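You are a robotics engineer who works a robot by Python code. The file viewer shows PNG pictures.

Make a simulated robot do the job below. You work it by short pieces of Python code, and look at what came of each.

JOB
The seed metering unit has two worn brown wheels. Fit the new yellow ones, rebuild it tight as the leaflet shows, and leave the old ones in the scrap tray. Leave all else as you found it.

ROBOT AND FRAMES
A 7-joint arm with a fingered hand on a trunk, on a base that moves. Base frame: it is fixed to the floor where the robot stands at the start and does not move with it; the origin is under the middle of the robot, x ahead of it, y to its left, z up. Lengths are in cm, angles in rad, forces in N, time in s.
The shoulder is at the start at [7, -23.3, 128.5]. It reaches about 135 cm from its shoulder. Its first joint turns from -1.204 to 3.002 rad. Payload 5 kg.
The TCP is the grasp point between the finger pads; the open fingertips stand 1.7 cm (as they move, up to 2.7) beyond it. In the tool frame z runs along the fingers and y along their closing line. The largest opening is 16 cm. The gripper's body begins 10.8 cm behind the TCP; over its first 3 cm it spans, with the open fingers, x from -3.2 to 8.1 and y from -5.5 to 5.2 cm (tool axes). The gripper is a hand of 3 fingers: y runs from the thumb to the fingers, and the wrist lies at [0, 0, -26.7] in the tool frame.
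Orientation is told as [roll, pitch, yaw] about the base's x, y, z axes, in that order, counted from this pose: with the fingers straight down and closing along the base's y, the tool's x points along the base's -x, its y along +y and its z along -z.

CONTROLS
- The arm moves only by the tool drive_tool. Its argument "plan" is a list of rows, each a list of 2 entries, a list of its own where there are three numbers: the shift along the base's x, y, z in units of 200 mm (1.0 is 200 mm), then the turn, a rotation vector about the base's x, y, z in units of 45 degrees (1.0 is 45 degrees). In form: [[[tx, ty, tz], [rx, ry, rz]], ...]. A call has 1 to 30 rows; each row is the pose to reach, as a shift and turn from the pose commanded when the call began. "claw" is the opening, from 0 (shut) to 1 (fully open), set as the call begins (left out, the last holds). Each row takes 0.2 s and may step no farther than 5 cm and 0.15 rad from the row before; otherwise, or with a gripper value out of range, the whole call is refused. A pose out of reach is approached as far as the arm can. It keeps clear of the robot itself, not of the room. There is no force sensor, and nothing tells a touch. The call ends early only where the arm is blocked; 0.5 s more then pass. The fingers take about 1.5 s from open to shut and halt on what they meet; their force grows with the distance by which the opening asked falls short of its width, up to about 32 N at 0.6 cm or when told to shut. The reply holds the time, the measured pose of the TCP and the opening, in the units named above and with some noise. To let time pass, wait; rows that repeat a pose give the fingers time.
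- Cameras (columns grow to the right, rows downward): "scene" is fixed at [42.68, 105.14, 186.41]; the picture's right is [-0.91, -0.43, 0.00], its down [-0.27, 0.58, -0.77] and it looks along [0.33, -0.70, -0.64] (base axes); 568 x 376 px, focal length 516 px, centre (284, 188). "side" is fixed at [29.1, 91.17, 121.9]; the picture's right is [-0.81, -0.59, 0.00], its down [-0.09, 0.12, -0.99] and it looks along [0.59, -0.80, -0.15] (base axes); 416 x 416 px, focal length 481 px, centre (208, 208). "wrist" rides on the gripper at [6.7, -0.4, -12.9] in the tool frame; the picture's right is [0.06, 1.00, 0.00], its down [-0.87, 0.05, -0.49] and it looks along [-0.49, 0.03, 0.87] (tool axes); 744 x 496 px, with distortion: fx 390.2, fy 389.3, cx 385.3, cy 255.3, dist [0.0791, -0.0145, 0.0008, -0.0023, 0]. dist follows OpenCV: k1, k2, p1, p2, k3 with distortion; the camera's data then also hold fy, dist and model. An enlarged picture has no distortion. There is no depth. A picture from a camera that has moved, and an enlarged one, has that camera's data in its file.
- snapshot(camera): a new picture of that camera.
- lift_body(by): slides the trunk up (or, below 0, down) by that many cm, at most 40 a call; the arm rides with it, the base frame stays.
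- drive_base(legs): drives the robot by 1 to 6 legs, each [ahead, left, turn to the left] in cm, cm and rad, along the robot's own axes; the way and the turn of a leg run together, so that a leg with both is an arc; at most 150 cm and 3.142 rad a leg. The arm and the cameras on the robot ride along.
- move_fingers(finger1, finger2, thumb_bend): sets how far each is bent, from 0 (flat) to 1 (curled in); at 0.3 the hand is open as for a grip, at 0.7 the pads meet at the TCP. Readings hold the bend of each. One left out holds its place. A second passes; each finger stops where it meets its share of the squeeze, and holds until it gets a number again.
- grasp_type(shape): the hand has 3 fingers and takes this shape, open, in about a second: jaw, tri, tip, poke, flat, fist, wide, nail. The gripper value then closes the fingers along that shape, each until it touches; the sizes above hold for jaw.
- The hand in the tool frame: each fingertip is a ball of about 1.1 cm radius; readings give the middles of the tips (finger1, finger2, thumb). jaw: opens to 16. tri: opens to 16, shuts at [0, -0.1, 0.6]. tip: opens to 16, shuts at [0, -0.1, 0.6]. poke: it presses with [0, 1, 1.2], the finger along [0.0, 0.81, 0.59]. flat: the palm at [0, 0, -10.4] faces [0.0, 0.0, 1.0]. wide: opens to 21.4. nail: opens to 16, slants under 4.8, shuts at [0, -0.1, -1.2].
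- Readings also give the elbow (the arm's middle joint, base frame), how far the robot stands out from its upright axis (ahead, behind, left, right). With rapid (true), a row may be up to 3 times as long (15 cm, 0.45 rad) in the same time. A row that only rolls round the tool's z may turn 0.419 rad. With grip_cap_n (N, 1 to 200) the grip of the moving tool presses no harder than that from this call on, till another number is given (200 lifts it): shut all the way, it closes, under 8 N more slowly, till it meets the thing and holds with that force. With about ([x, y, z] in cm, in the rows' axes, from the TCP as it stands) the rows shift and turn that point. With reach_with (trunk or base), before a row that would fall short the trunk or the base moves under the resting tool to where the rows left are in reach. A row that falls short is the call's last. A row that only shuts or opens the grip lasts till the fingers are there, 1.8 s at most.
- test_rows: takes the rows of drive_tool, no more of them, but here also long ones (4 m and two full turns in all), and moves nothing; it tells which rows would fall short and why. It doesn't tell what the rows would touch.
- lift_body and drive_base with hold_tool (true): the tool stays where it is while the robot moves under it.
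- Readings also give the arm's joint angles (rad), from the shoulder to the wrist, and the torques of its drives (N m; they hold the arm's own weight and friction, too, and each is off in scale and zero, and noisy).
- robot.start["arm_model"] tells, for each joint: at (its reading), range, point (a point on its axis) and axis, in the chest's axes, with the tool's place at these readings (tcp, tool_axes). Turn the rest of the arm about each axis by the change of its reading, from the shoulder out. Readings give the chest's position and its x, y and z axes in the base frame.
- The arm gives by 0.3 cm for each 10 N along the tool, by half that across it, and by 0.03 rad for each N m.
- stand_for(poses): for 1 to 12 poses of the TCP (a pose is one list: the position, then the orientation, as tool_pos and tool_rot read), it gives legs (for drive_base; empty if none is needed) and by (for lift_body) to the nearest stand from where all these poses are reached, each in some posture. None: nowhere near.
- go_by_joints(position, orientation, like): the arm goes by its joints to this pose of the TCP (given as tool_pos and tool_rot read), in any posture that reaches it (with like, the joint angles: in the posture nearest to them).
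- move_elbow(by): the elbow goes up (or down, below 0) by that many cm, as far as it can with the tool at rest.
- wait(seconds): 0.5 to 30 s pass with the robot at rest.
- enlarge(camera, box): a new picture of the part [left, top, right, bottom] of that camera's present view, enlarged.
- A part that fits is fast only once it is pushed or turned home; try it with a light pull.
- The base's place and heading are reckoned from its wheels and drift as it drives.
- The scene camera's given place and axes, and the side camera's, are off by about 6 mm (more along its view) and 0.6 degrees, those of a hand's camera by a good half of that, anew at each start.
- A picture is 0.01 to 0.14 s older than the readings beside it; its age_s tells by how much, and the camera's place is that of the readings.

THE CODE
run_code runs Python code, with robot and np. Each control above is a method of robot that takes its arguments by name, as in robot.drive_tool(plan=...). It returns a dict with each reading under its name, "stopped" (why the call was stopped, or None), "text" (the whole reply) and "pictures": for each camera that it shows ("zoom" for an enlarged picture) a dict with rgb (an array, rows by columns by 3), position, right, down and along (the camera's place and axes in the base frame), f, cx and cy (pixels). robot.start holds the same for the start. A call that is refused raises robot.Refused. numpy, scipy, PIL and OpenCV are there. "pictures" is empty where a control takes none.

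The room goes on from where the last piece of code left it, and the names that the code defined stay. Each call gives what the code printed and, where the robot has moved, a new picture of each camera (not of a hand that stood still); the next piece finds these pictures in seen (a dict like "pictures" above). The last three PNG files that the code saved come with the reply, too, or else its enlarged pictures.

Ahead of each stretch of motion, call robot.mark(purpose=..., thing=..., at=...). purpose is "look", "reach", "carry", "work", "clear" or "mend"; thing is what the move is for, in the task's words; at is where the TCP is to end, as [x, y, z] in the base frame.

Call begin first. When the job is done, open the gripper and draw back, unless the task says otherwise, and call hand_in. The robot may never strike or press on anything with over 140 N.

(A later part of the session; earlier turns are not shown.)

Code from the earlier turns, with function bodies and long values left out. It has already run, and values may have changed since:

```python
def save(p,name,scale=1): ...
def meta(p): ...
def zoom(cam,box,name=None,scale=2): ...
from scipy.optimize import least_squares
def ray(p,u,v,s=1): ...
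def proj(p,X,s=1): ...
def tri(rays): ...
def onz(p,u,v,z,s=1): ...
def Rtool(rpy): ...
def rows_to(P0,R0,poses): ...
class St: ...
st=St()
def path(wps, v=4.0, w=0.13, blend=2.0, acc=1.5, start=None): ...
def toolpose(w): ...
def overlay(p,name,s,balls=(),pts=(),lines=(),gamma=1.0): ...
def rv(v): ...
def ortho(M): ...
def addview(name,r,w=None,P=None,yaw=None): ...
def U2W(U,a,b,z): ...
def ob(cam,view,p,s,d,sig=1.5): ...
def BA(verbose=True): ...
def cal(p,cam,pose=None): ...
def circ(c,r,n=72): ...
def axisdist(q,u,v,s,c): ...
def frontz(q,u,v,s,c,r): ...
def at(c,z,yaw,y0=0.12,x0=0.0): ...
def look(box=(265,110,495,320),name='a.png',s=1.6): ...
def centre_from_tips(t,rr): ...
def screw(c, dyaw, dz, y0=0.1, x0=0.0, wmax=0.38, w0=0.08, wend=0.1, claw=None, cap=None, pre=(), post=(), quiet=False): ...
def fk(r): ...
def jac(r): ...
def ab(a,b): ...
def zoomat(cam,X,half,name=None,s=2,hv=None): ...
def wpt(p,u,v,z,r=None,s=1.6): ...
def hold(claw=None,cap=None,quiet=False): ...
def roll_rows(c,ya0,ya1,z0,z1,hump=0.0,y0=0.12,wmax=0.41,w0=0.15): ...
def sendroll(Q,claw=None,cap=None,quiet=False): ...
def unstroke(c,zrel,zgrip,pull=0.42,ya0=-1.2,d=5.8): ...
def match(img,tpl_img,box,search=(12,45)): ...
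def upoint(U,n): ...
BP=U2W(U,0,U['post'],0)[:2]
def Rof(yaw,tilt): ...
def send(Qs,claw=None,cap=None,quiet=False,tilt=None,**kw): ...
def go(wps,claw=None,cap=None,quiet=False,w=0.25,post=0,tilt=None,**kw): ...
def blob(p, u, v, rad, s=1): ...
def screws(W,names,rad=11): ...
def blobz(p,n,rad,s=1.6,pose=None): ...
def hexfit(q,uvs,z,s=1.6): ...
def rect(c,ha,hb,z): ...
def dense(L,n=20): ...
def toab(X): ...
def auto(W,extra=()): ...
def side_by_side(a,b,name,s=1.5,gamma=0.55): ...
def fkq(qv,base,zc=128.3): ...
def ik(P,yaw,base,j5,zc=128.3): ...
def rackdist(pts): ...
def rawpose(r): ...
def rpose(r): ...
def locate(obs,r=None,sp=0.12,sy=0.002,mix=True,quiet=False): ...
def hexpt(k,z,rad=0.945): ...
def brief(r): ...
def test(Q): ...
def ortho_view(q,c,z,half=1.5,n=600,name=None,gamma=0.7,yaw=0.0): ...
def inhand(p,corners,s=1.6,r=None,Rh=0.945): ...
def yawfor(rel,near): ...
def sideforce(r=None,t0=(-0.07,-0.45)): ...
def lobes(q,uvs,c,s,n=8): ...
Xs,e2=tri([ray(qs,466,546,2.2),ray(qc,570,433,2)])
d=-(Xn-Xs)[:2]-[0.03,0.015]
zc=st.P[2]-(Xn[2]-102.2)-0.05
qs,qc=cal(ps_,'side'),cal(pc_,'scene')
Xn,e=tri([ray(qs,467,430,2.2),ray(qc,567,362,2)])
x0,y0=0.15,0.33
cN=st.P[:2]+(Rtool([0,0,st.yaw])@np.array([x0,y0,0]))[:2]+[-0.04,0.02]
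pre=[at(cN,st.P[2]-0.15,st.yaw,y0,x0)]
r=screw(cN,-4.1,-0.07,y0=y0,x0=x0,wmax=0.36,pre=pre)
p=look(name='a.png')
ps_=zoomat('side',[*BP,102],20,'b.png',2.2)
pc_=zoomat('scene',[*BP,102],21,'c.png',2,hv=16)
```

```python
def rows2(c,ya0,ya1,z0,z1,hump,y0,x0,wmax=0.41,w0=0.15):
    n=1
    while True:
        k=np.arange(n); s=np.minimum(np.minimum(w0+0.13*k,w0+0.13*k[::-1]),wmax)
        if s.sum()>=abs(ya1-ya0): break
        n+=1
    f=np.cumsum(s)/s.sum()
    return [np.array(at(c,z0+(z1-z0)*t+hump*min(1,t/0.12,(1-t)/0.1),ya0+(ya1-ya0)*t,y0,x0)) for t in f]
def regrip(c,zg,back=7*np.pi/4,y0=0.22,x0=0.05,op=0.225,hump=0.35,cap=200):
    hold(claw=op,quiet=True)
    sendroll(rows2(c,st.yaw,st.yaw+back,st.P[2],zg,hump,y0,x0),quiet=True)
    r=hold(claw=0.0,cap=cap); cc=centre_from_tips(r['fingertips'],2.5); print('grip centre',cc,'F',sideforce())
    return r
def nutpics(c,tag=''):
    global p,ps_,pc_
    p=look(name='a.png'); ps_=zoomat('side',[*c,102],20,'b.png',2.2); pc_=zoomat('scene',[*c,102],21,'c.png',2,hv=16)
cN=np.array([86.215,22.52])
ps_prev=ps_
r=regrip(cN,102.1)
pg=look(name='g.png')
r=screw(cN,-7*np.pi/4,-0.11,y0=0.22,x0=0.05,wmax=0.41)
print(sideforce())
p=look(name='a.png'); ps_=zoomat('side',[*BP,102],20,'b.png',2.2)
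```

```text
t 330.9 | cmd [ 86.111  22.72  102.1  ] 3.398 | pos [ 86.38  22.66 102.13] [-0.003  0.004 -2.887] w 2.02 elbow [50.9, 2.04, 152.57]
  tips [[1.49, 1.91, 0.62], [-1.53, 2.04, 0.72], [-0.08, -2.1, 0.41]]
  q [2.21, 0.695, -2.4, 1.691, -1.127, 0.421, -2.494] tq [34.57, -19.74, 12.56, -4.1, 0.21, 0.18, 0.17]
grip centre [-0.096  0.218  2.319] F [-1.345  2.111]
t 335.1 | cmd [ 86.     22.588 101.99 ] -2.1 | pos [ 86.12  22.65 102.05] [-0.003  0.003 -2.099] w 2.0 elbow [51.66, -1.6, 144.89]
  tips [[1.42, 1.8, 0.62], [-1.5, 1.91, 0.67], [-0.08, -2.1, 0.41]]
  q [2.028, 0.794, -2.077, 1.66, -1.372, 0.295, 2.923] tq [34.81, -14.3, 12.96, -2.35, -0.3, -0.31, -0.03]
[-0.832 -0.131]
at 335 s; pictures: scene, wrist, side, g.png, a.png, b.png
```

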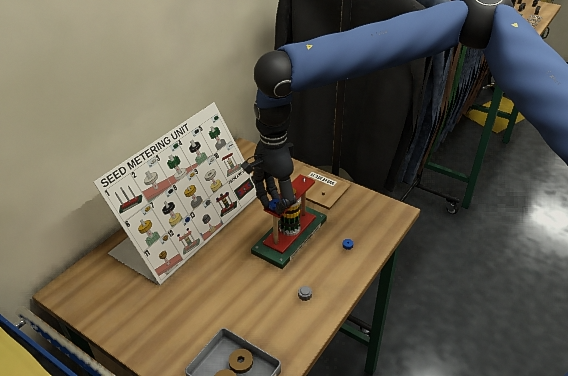

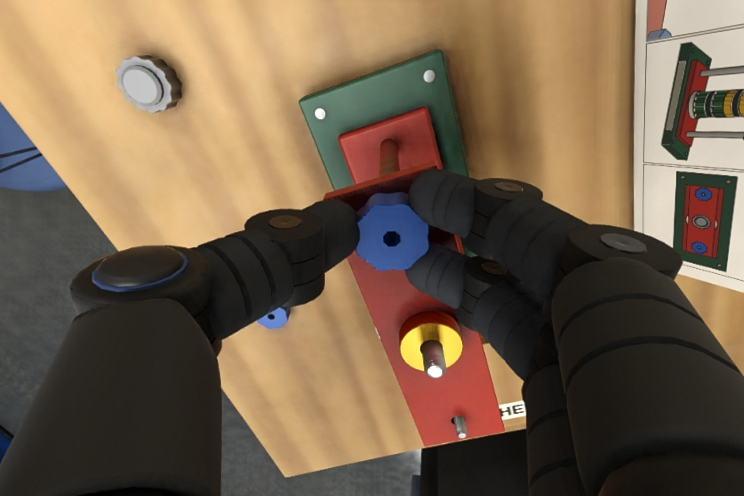

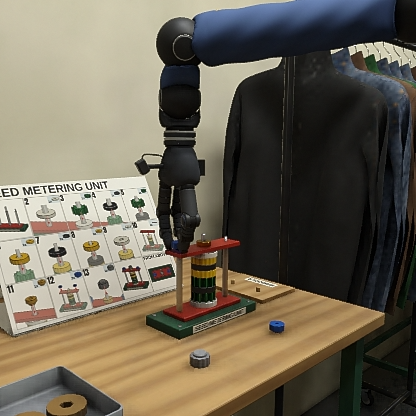

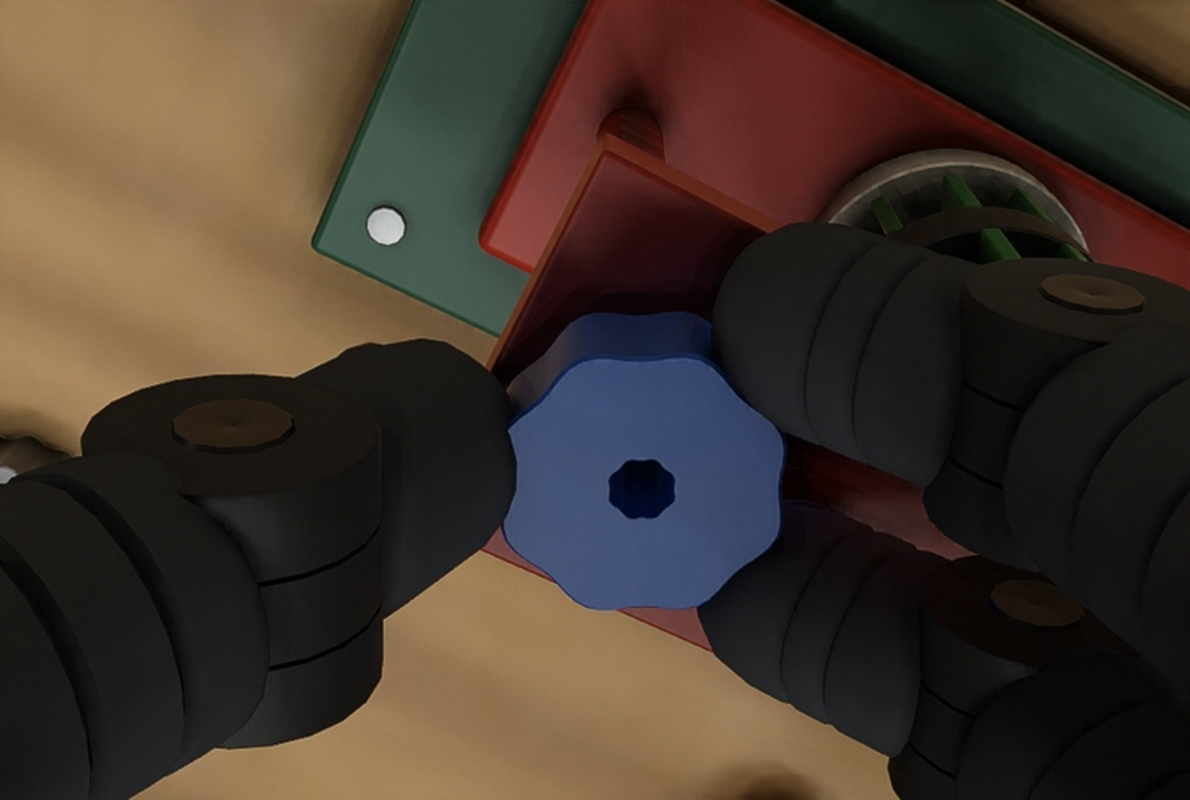

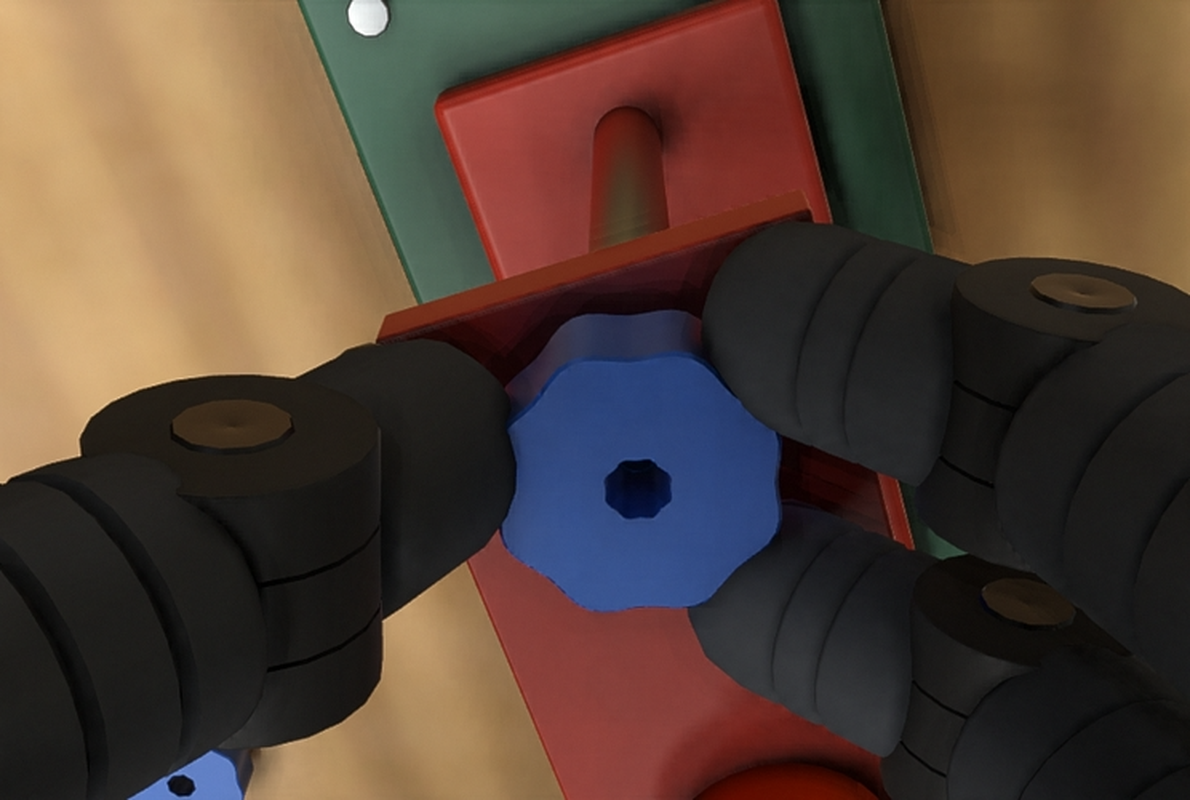

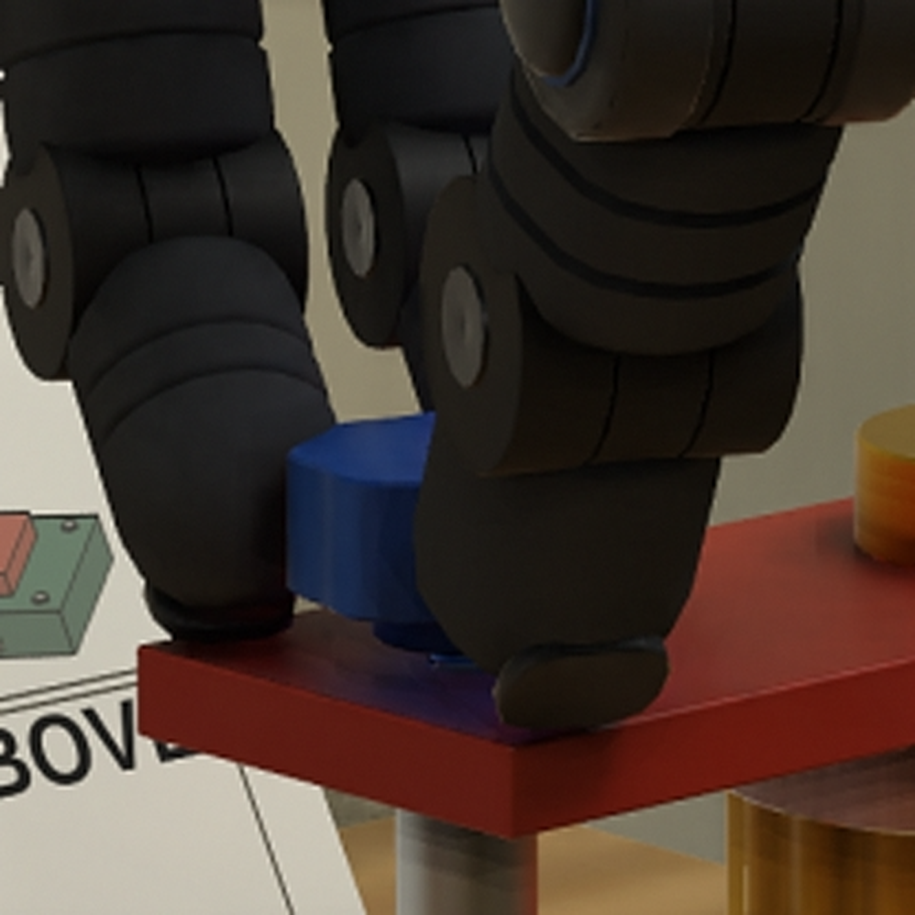

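```python
for k in range(2):
    r=regrip(cN,102.17)
    r=screw(cN,-7*np.pi/4,-0.10,y0=0.22,x0=0.05,wmax=0.41)
    print(sideforce())
    if abs(r['joint torques'][6]-0.1)>0.3: print('torque'); break
p=look(name='a.png'); ps_=zoomat('side',[*BP,102],20,'b.png',2.2); pc_=zoomat('scene',[*BP,102],21,'c.png',2,hv=16)
```

```text
t 341.6 | cmd [ 86.111  22.72  102.17 ] 3.398 | pos [ 86.3   22.86 102.13] [-0.001  0.003 -2.886] w 2.05 elbow [50.77, 2.38, 152.88]
  tips [[1.49, 2.0, 0.58], [-1.44, 2.03, 0.68], [-0.05, -2.03, 0.39]]
  q [2.206, 0.693, -2.396, 1.691, -1.131, 0.417, -2.494] tq [35.19, -18.98, 12.05, -4.58, -0.07, -0.38, 0.12]
grip centre [0.007 0.257 2.288] F [-0.207  0.162]
t 345.7 | cmd [ 86.     22.588 102.07 ] -2.1 | pos [ 86.26  22.63 102.09] [-0.004  0.003 -2.104] w 1.97 elbow [51.28, -0.84, 146.17]
  tips [[1.54, 1.79, 0.59], [-1.54, 1.9, 0.55], [-0.02, -2.07, 0.39]]
  q [2.063, 0.777, -2.14, 1.66, -1.33, 0.323, 2.936] tq [36.73, -17.67, 15.87, -2.99, 1.17, -0.64, 0.16]
[2.922 2.175]
t 352.0 | cmd [ 86.111  22.72  102.17 ] 3.398 | pos [ 86.23  22.83 102.24] [-0.003  0.003 -2.89 ] w 2.15 elbow [50.74, 2.15, 152.6]
  tips [[1.63, 2.02, 0.57], [-1.42, 1.96, 0.55], [-0.02, -2.12, 0.41]]
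  q [2.21, 0.695, -2.4, 1.691, -1.129, 0.421, -2.491] tq [35.5, -18.14, 10.68, -4.3, -0.06, -0.37, 0.2]
grip centre [0.14  0.215 2.341] F [-0.217  0.209]
t 356.2 | cmd [ 86.     22.588 102.07 ] -2.1 | pos [ 86.07  22.68 102.22] [-0.001  0.006 -2.104] w 2.08 elbow [51.25, -1.38, 146.32]
  tips [[1.56, 1.88, 0.58], [-1.55, 1.89, 0.53], [0.07, -2.01, 0.4]]
  q [2.058, 0.785, -2.126, 1.663, -1.337, 0.314, 2.936] tq [34.37, -16.23, 12.39, -4.18, 0.08, -0.83, 0.16]
[ 1.346 -0.636]
at 356 s; pictures: scene, wrist, side, a.png, b.png, c.png
```

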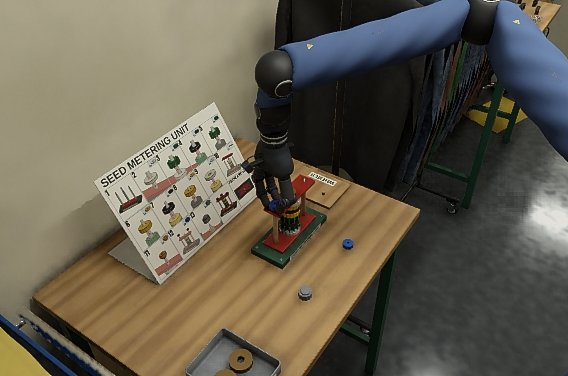

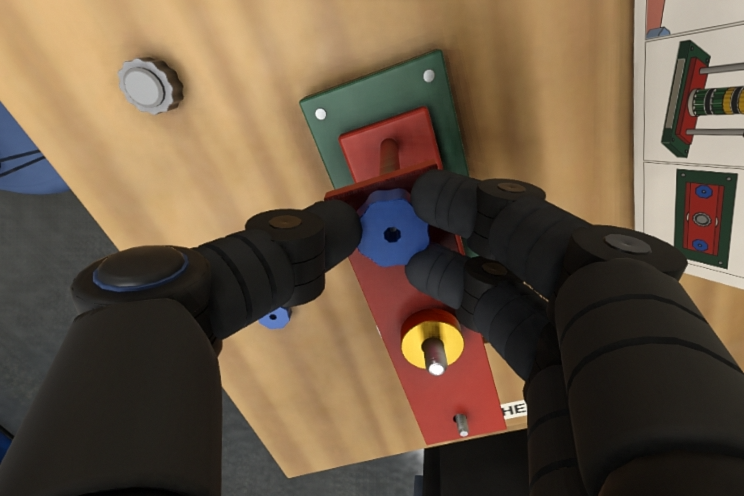

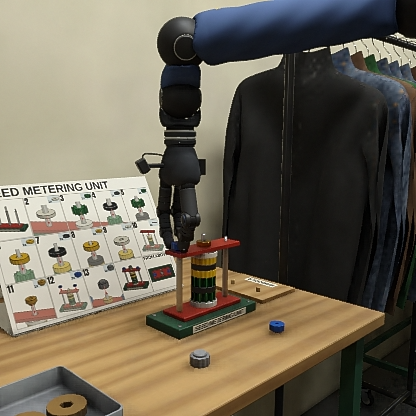

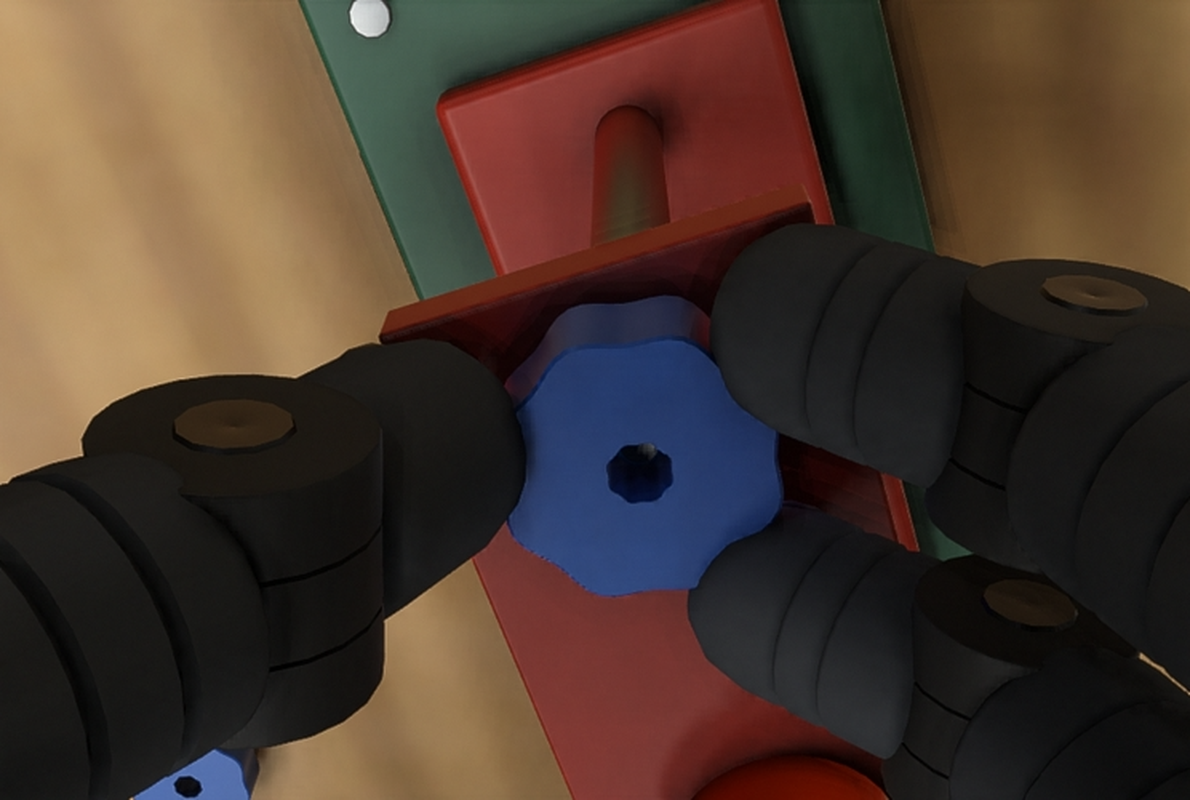

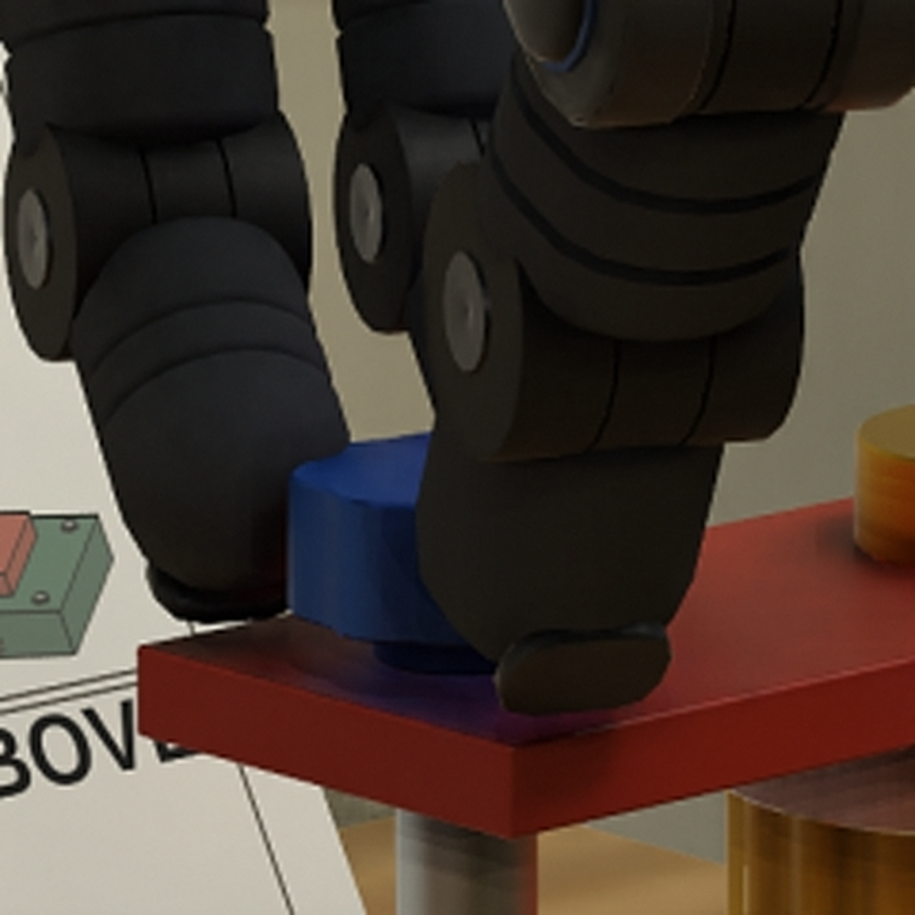

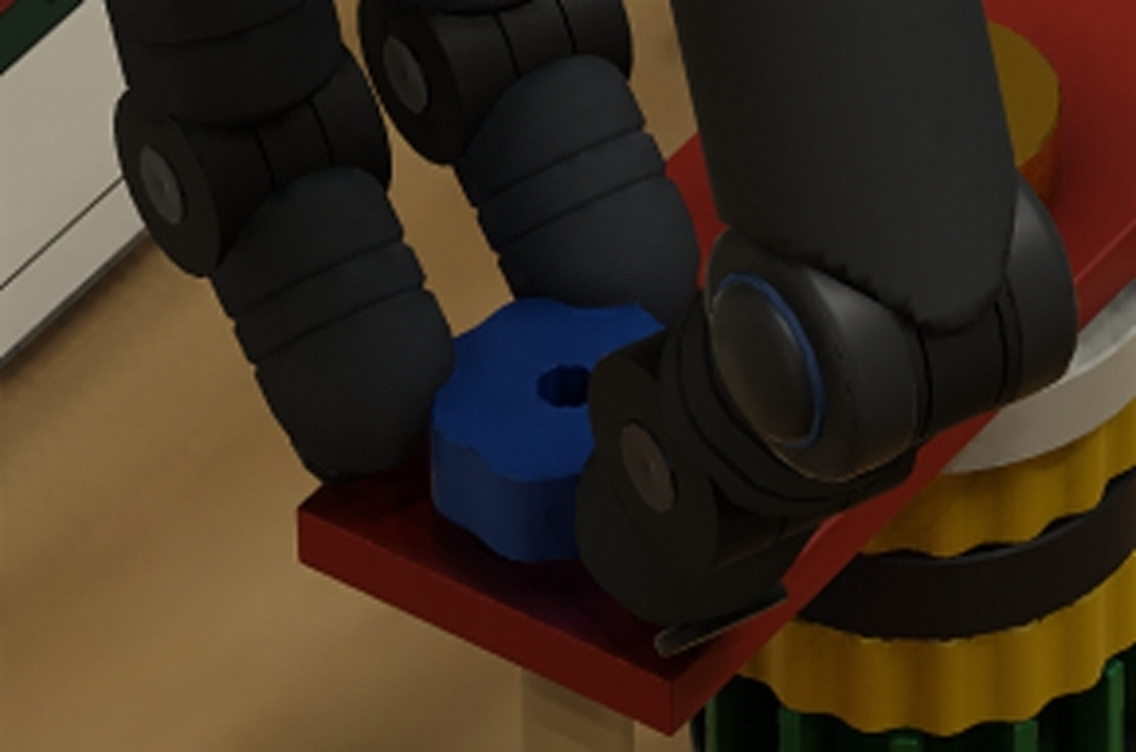

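```python
def nutang(p,uvs,c,z,r=None):
    P,R=rpose(r or st.last); q=cal(p,'wrist',(P,R))
    X=np.array([onz(q,u,v,z,1.6)[:2] for u,v in uvs]); cc=least_squares(lambda c:np.linalg.norm(X-c,axis=1)-1.48,X.mean(0)).x
    a=np.arctan2(*(X-cc).T[::-1]); l=np.angle(np.exp(8j*a).sum())/8
    yaw=np.arctan2(-R[1,0],-R[0,0]); off=(l+np.pi/8-np.pi/2-yaw+np.pi/8)%(np.pi/4)-np.pi/8
    return l,off
l,off=nutang(p,[(573,349),(677,338),(517,412),(510,530),(603,595),(783,503)],BP,101.85); print(l,off)
r=regrip(cN,102.13,back=7*np.pi/4+off)
pg=look(name='g.png')
r=screw(cN,-2.1,-0.04,y0=0.22,x0=0.05,wmax=0.38); T=[r['joint torques'][6]]
while abs(T[-1]-0.13)<0.25 and st.yaw>-1.8:
    r=send([at(cN,st.P[2]-0.002,st.yaw-0.15,0.22,0.05),at(cN,st.P[2]-0.004,st.yaw-0.295,0.22,0.05)],quiet=True); T.append(r['joint torques'][6])
    print(round(st.yaw,2),r['tool_rot'][2],r['joint torques'][4:],r['width'])
p=look(name='a.png'); ps_=zoomat('side',[*BP,102],20,'b.png',2.2)
```

```text
0.013995376777607855 0.15449996828398715
t 362.6 | cmd [ 86.081  22.702 102.13 ] 3.552 | pos [ 86.22  22.83 102.18] [-0.001  0.    -2.736] w 2.21 elbow [50.65, 2.44, 153.12]
  tips [[1.47, 1.92, 0.64], [-1.49, 2.02, 0.46], [0.04, -2.01, 0.43]]
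  q [2.213, 0.689, -2.409, 1.693, -1.121, 0.424, -2.644] tq [35.0, -17.59, 11.23, -4.74, -0.12, -0.55, 0.21]
grip centre [-0.068  0.254  2.267] F [ 0.205 -0.347]
t 364.8 | cmd [ 86.439  22.544 102.09 ] 1.452 | pos [ 86.74  22.52 102.07] [0.001 0.004 1.449] w 2.19 elbow [51.42, -0.98, 146.12]
  tips [[1.47, 1.92, 0.64], [-1.49, 2.02, 0.46], [0.04, -2.01, 0.43]]
  q [2.054, 0.773, -2.126, 1.646, -1.346, 0.316, -0.628] tq [35.85, -18.21, 14.49, -2.11, 0.5, 0.47, 0.16]
1.16 1.158 [0.81, -0.06, -0.03] 2.19
0.86 0.86 [1.13, 1.02, -0.12] 2.22
at 366 s; pictures: scene, wrist, side, g.png, a.png, b.png
```

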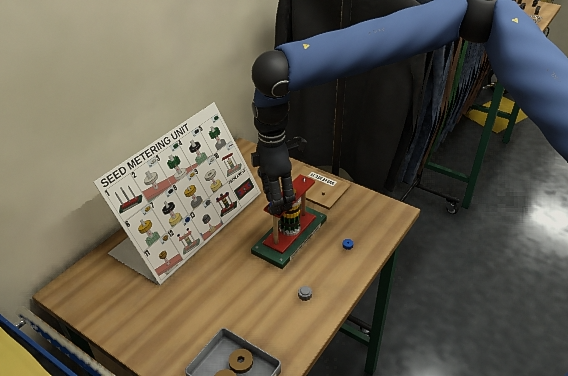

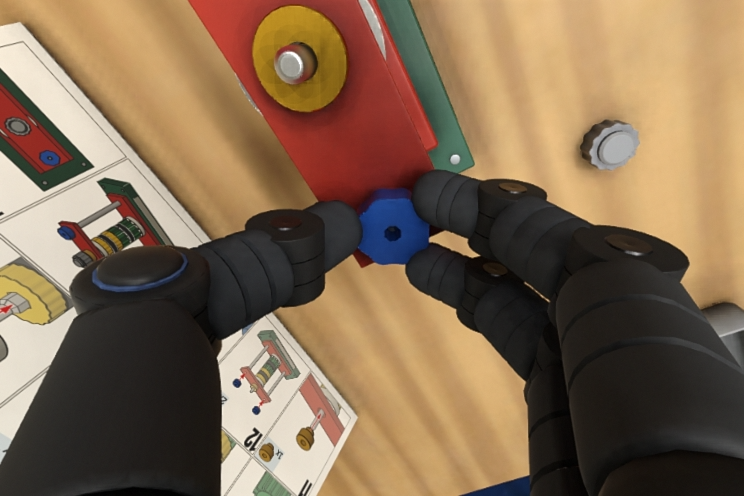

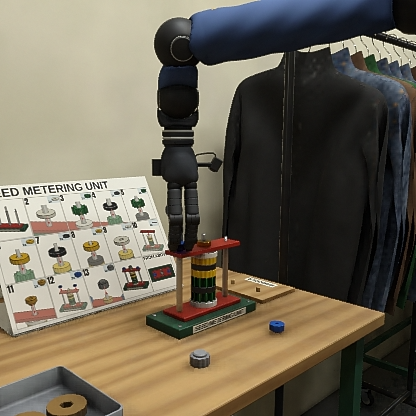

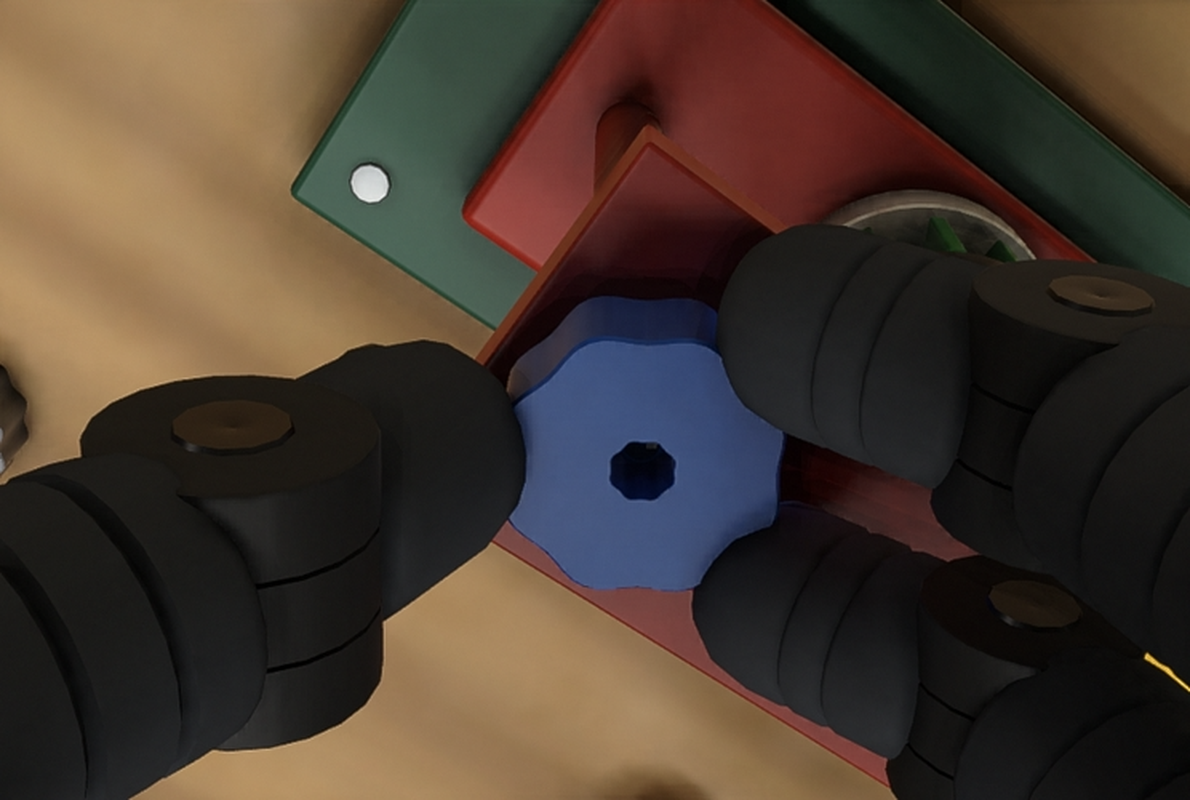

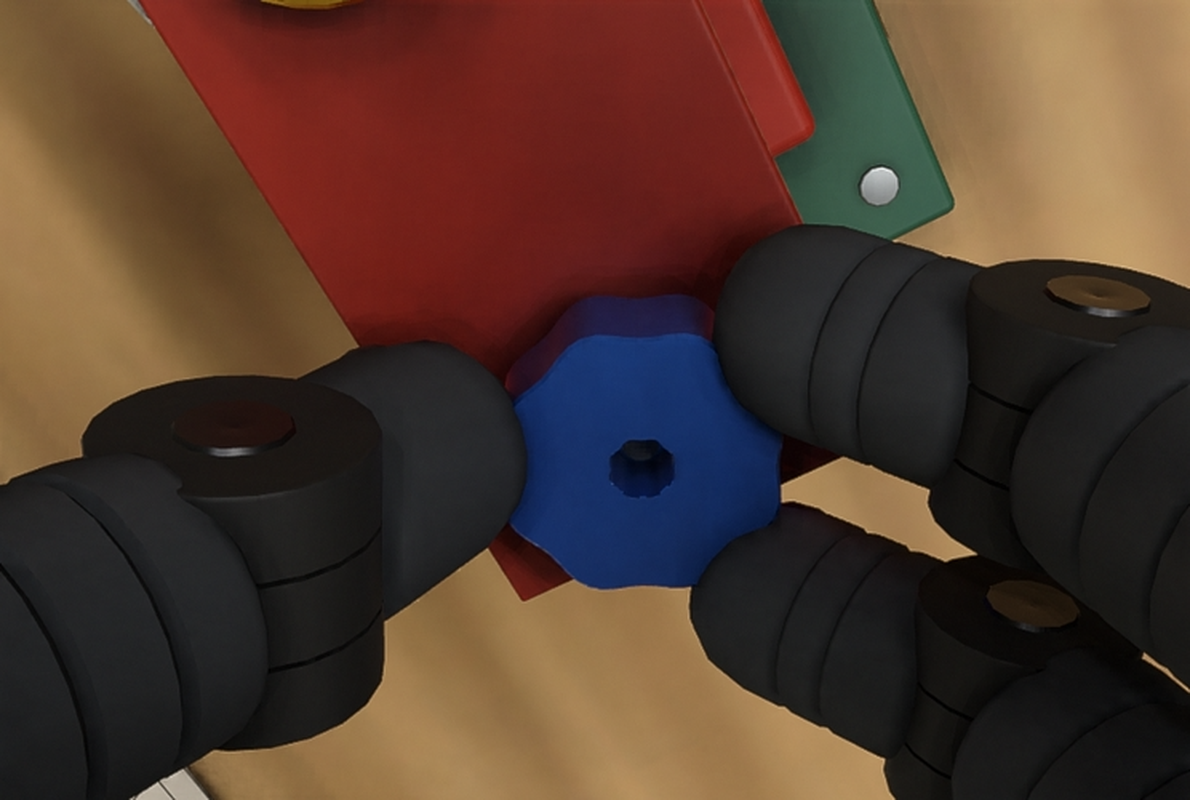

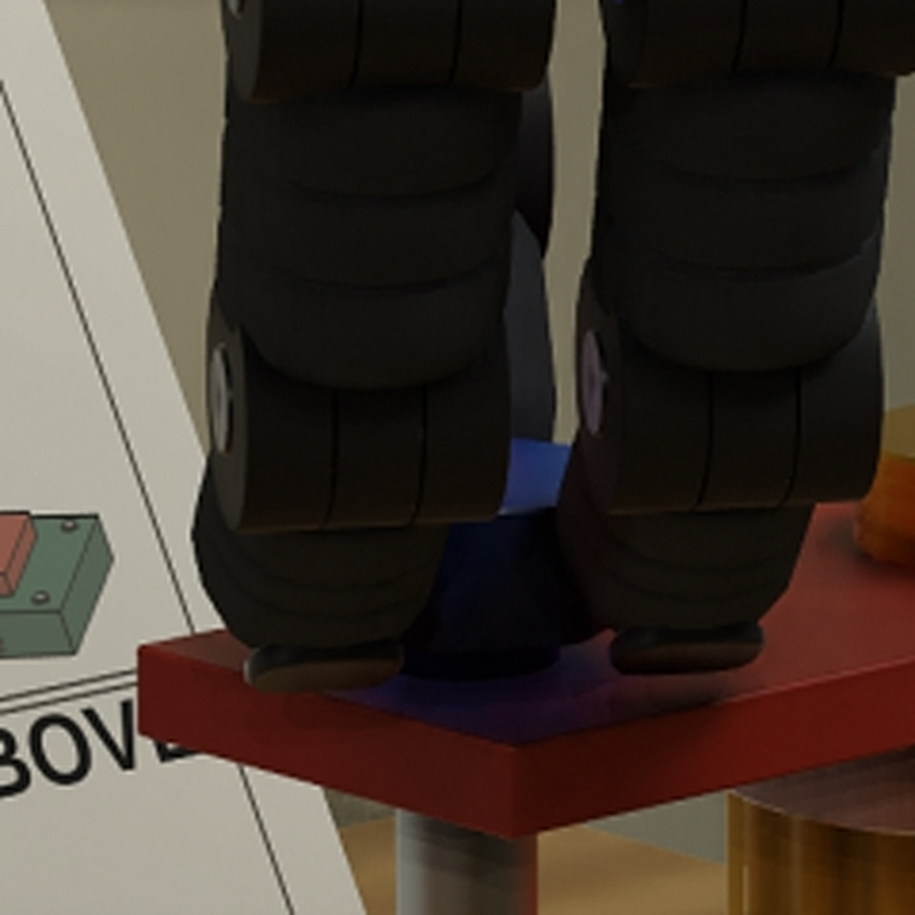

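```python
F=sideforce(); print(F)
cN2=cN-0.02*F
def slip(p0,p1):
    # rotation of the nut's top face between two wrist zooms (rad, + = nut lags behind a clockwise hand)
    out=[]
    for pp in (p0,p1):
        a=pp['rgb'].astype(float); m=(a[...,2]-0.5*(a[...,0]+a[...,1])>22)
        out.append(m)
    return out
for k in range(3):
    r=send([at(cN2,st.P[2],st.yaw-0.14,0.22,0.05)],quiet=True)
    print(round(st.yaw,2),r['tool_rot'][2],r['joint torques'][4:],r['width'],sideforce())
    pp=look((340,170,450,285),'s%d.png'%k,1.2)
    if r['joint torques'][6]<-0.5: break
```

```text
[-1.701  6.283]
0.72 0.719 [1.14, -0.4, 0.15] 2.17 [2.243 2.676]
0.58 0.585 [0.87, -0.05, 0.01] 2.17 [0.72  3.022]
0.44 0.442 [1.16, -0.24, 0.01] 2.17 [1.816 3.152]
at 368 s; pictures: scene, wrist, side, s0.png, s1.png, s2.png
```

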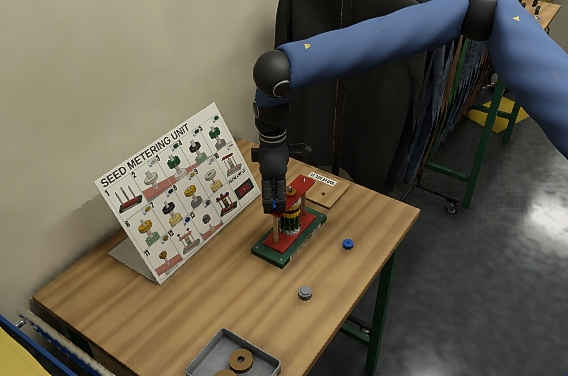

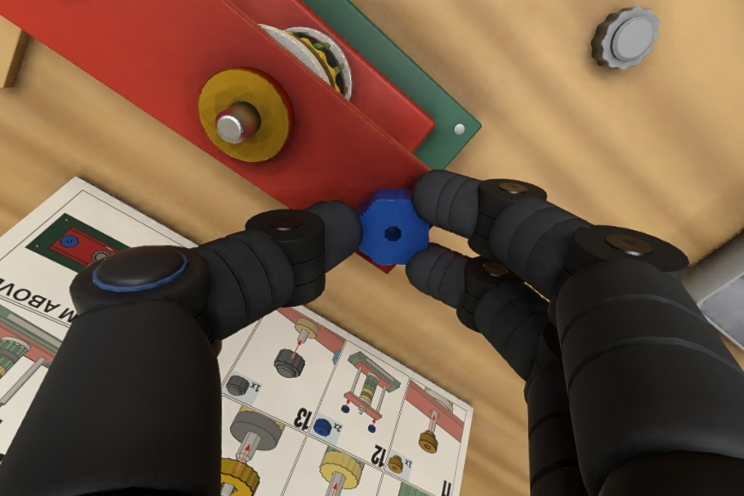

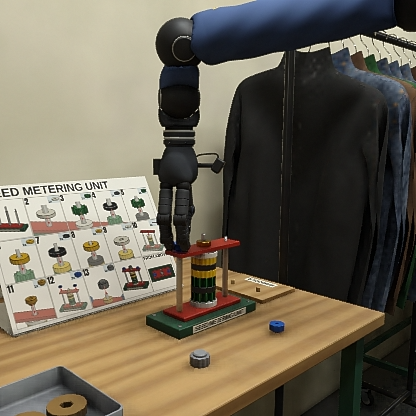

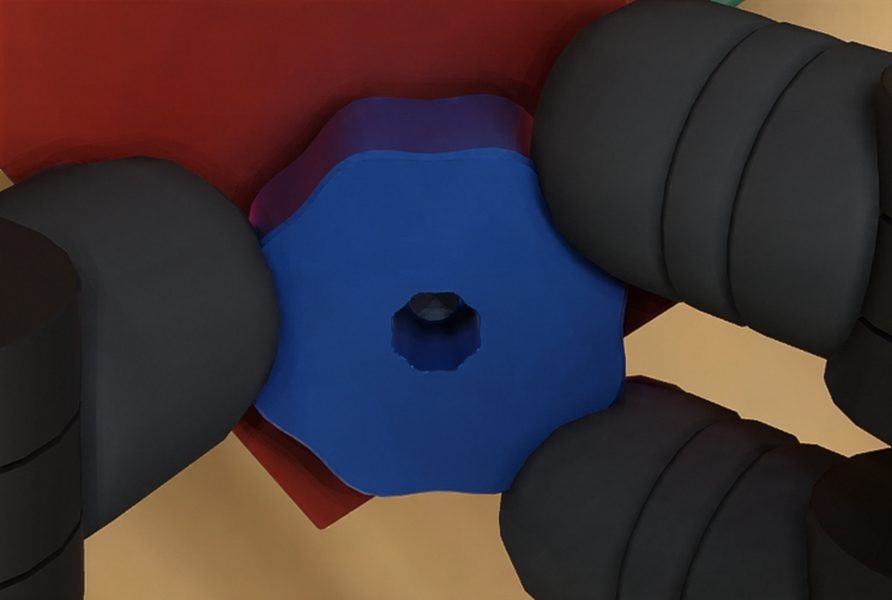

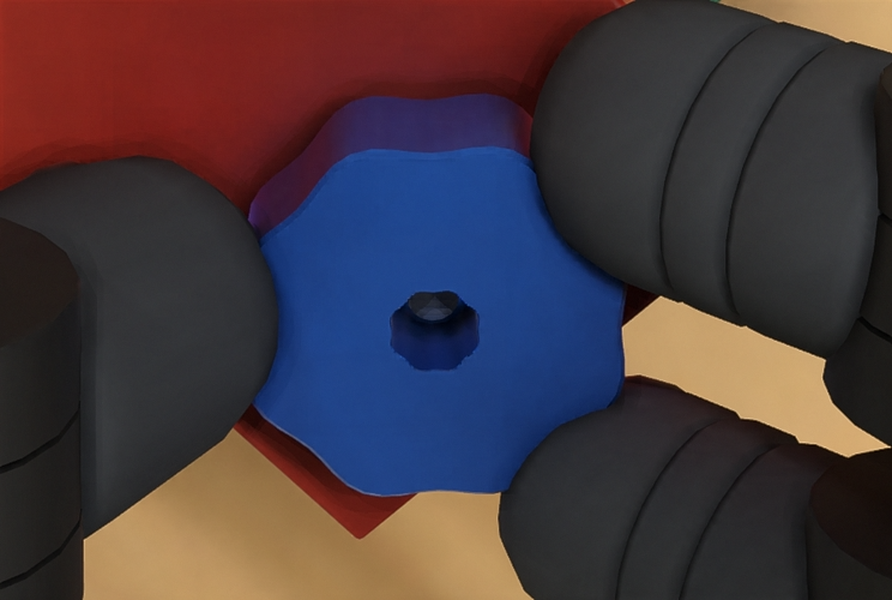

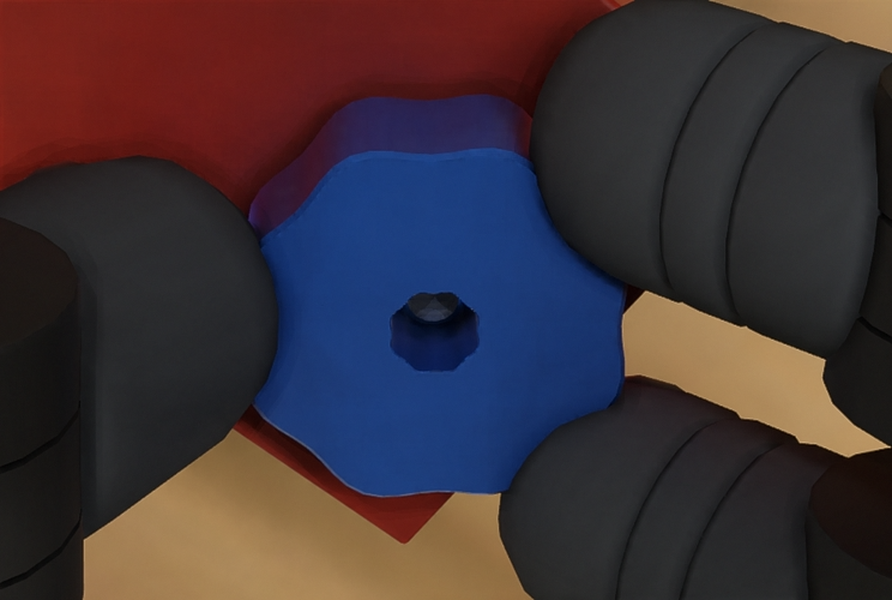

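```python
t0=st.last['time']
z=robot.enlarge(camera='wrist',box=[340,170,450,285]); print(z.keys()); print(z['text'][:600])
z=robot.snapshot(camera='side'); print(z.keys()); print(z['text'][:600])
```

```text
dict_keys(['stopped', 'text', '4.35 times; it has an f, cx and cy of its own', 'pictures'])
4.35 times; it has an f, cx and cy of its own
dict_keys(['stopped', 'text', 'taken', 'pictures'])
taken
at 368 s; pictures: 555_zoom.png
```

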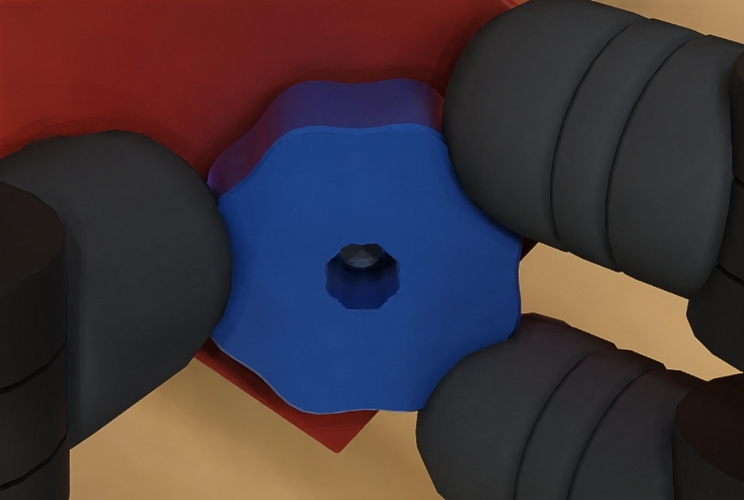

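```python
from scipy.ndimage import map_coordinates, gaussian_filter
def toolcam(p):
    return cal(p,'wrist',(np.zeros(3),np.eye(3)))
def nutphase(p,zt=0.3,dbg=False):
    q=toolcam(p); a=gaussian_filter(p['rgb'].astype(float),(1,1,0)); m=(a[...,2]-a[...,0])/(a[...,2]+a[...,0]+10)
    g=np.arange(-2,2.001,0.01); Xg,Yg=np.meshgrid(g,g,indexing='ij')
    uv=proj(q,np.c_[Xg.ravel(),Yg.ravel(),np.full(Xg.size,zt)])
    M=map_coordinates(m,[uv[:,1],uv[:,0]],order=1).reshape(Xg.shape); Bv=map_coordinates(a[...,2],[uv[:,1],uv[:,0]],order=1).reshape(Xg.shape)
    near=np.hypot(Xg-0.05,Yg-0.22)<0.6; ring=(np.hypot(Xg-0.05,Yg-0.22)<0.9)&~near
    hole=near&(Bv<0.78*np.median(Bv[ring])); c=np.array([Xg[hole].mean(),Yg[hole].mean()])
    th=np.radians(np.arange(168,245,1.0)); rr=np.arange(1.1,1.75,0.005); R_=[]
    for t in th:
        v=map_coordinates(M,[(c[0]+rr*np.cos(t)+2)/0.01,(c[1]+rr*np.sin(t)+2)/0.01],order=1); k=np.argmax(v<0.5*np.median(M[ring])); R_.append(rr[k])
    A=np.c_[np.ones_like(th),np.cos(th),np.sin(th),np.cos(8*th),np.sin(8*th)]; x=np.linalg.lstsq(A,R_,rcond=None)[0]
    ph=np.arctan2(-x[4],-x[3])/8
    if dbg: print(c,x.round(3))
    return round(float(ph),3),round(float(np.hypot(x[3],x[4])),3),c.round(2)
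box=(340,170,450,285)
print(nutphase(pg),nutphase(p),nutphase(pp))
ph0=nutphase(pp)[0]
F=sideforce(); cN2=cN2-0.012*F
k=0
while st.yaw>-1.8:
    r=send([at(cN2,st.P[2]-0.002,st.yaw-0.14,0.22,0.05),at(cN2,st.P[2]-0.004,st.yaw-0.28,0.22,0.05)],quiet=True)
    pp=look(box,'s%d.png'%(k%3),1.2); k+=1; ph=nutphase(pp)
    print(round(st.yaw,2),r['tool_rot'][2],r['joint torques'][4:],r['width'],sideforce(),ph)
    if abs(ph[0]-ph0)>0.05 or abs(r['joint torques'][6]-0.1)>0.35: break
```

```text
(-0.028, 0.055, array([0.03, 0.21])) (-0.076, 0.052, array([0.06, 0.2 ])) (-0.087, 0.055, array([0.04, 0.21]))
0.16 0.164 [1.5, -1.41, 0.01] 2.17 [5.719 0.865] (-0.093, 0.055, array([0.06, 0.22]))
-0.12 -0.113 [1.43, -2.13, 0.01] 2.17 [ 7.581 -1.041] (-0.1, 0.055, array([0.06, 0.2 ]))
-0.4 -0.393 [0.7, -2.75, 0.29] 2.17 [ 7.852 -4.201] (-0.106, 0.055, array([0.06, 0.2 ]))
-0.68 -0.677 [0.9, -2.62, -0.09] 2.22 [ 7.894 -3.423] (-0.108, 0.054, array([0.07, 0.21]))
-0.96 -0.953 [0.03, -2.52, 0.03] 2.19 [ 5.889 -5.063] (-0.107, 0.055, array([0.06, 0.2 ]))
-1.24 -1.234 [0.38, -2.61, 0.0] 2.2 [ 6.895 -4.442] (-0.117, 0.054, array([0.07, 0.17]))
-1.52 -1.514 [0.02, -2.12, 0.09] 2.2 [ 4.8   -4.029] (-0.112, 0.056, array([0.07, 0.18]))
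-1.8 -1.794 [-0.18, -2.54, 0.06] 2.2 [ 5.548 -5.543] (-0.124, 0.054, array([0.05, 0.17]))
-2.08 -2.071 [-0.03, -2.54, 0.13] 2.18 [ 5.847 -5.218] (-0.127, 0.056, array([0.04, 0.16]))
at 375 s; pictures: scene, wrist, side, s0.png, s1.png, s2.png
```

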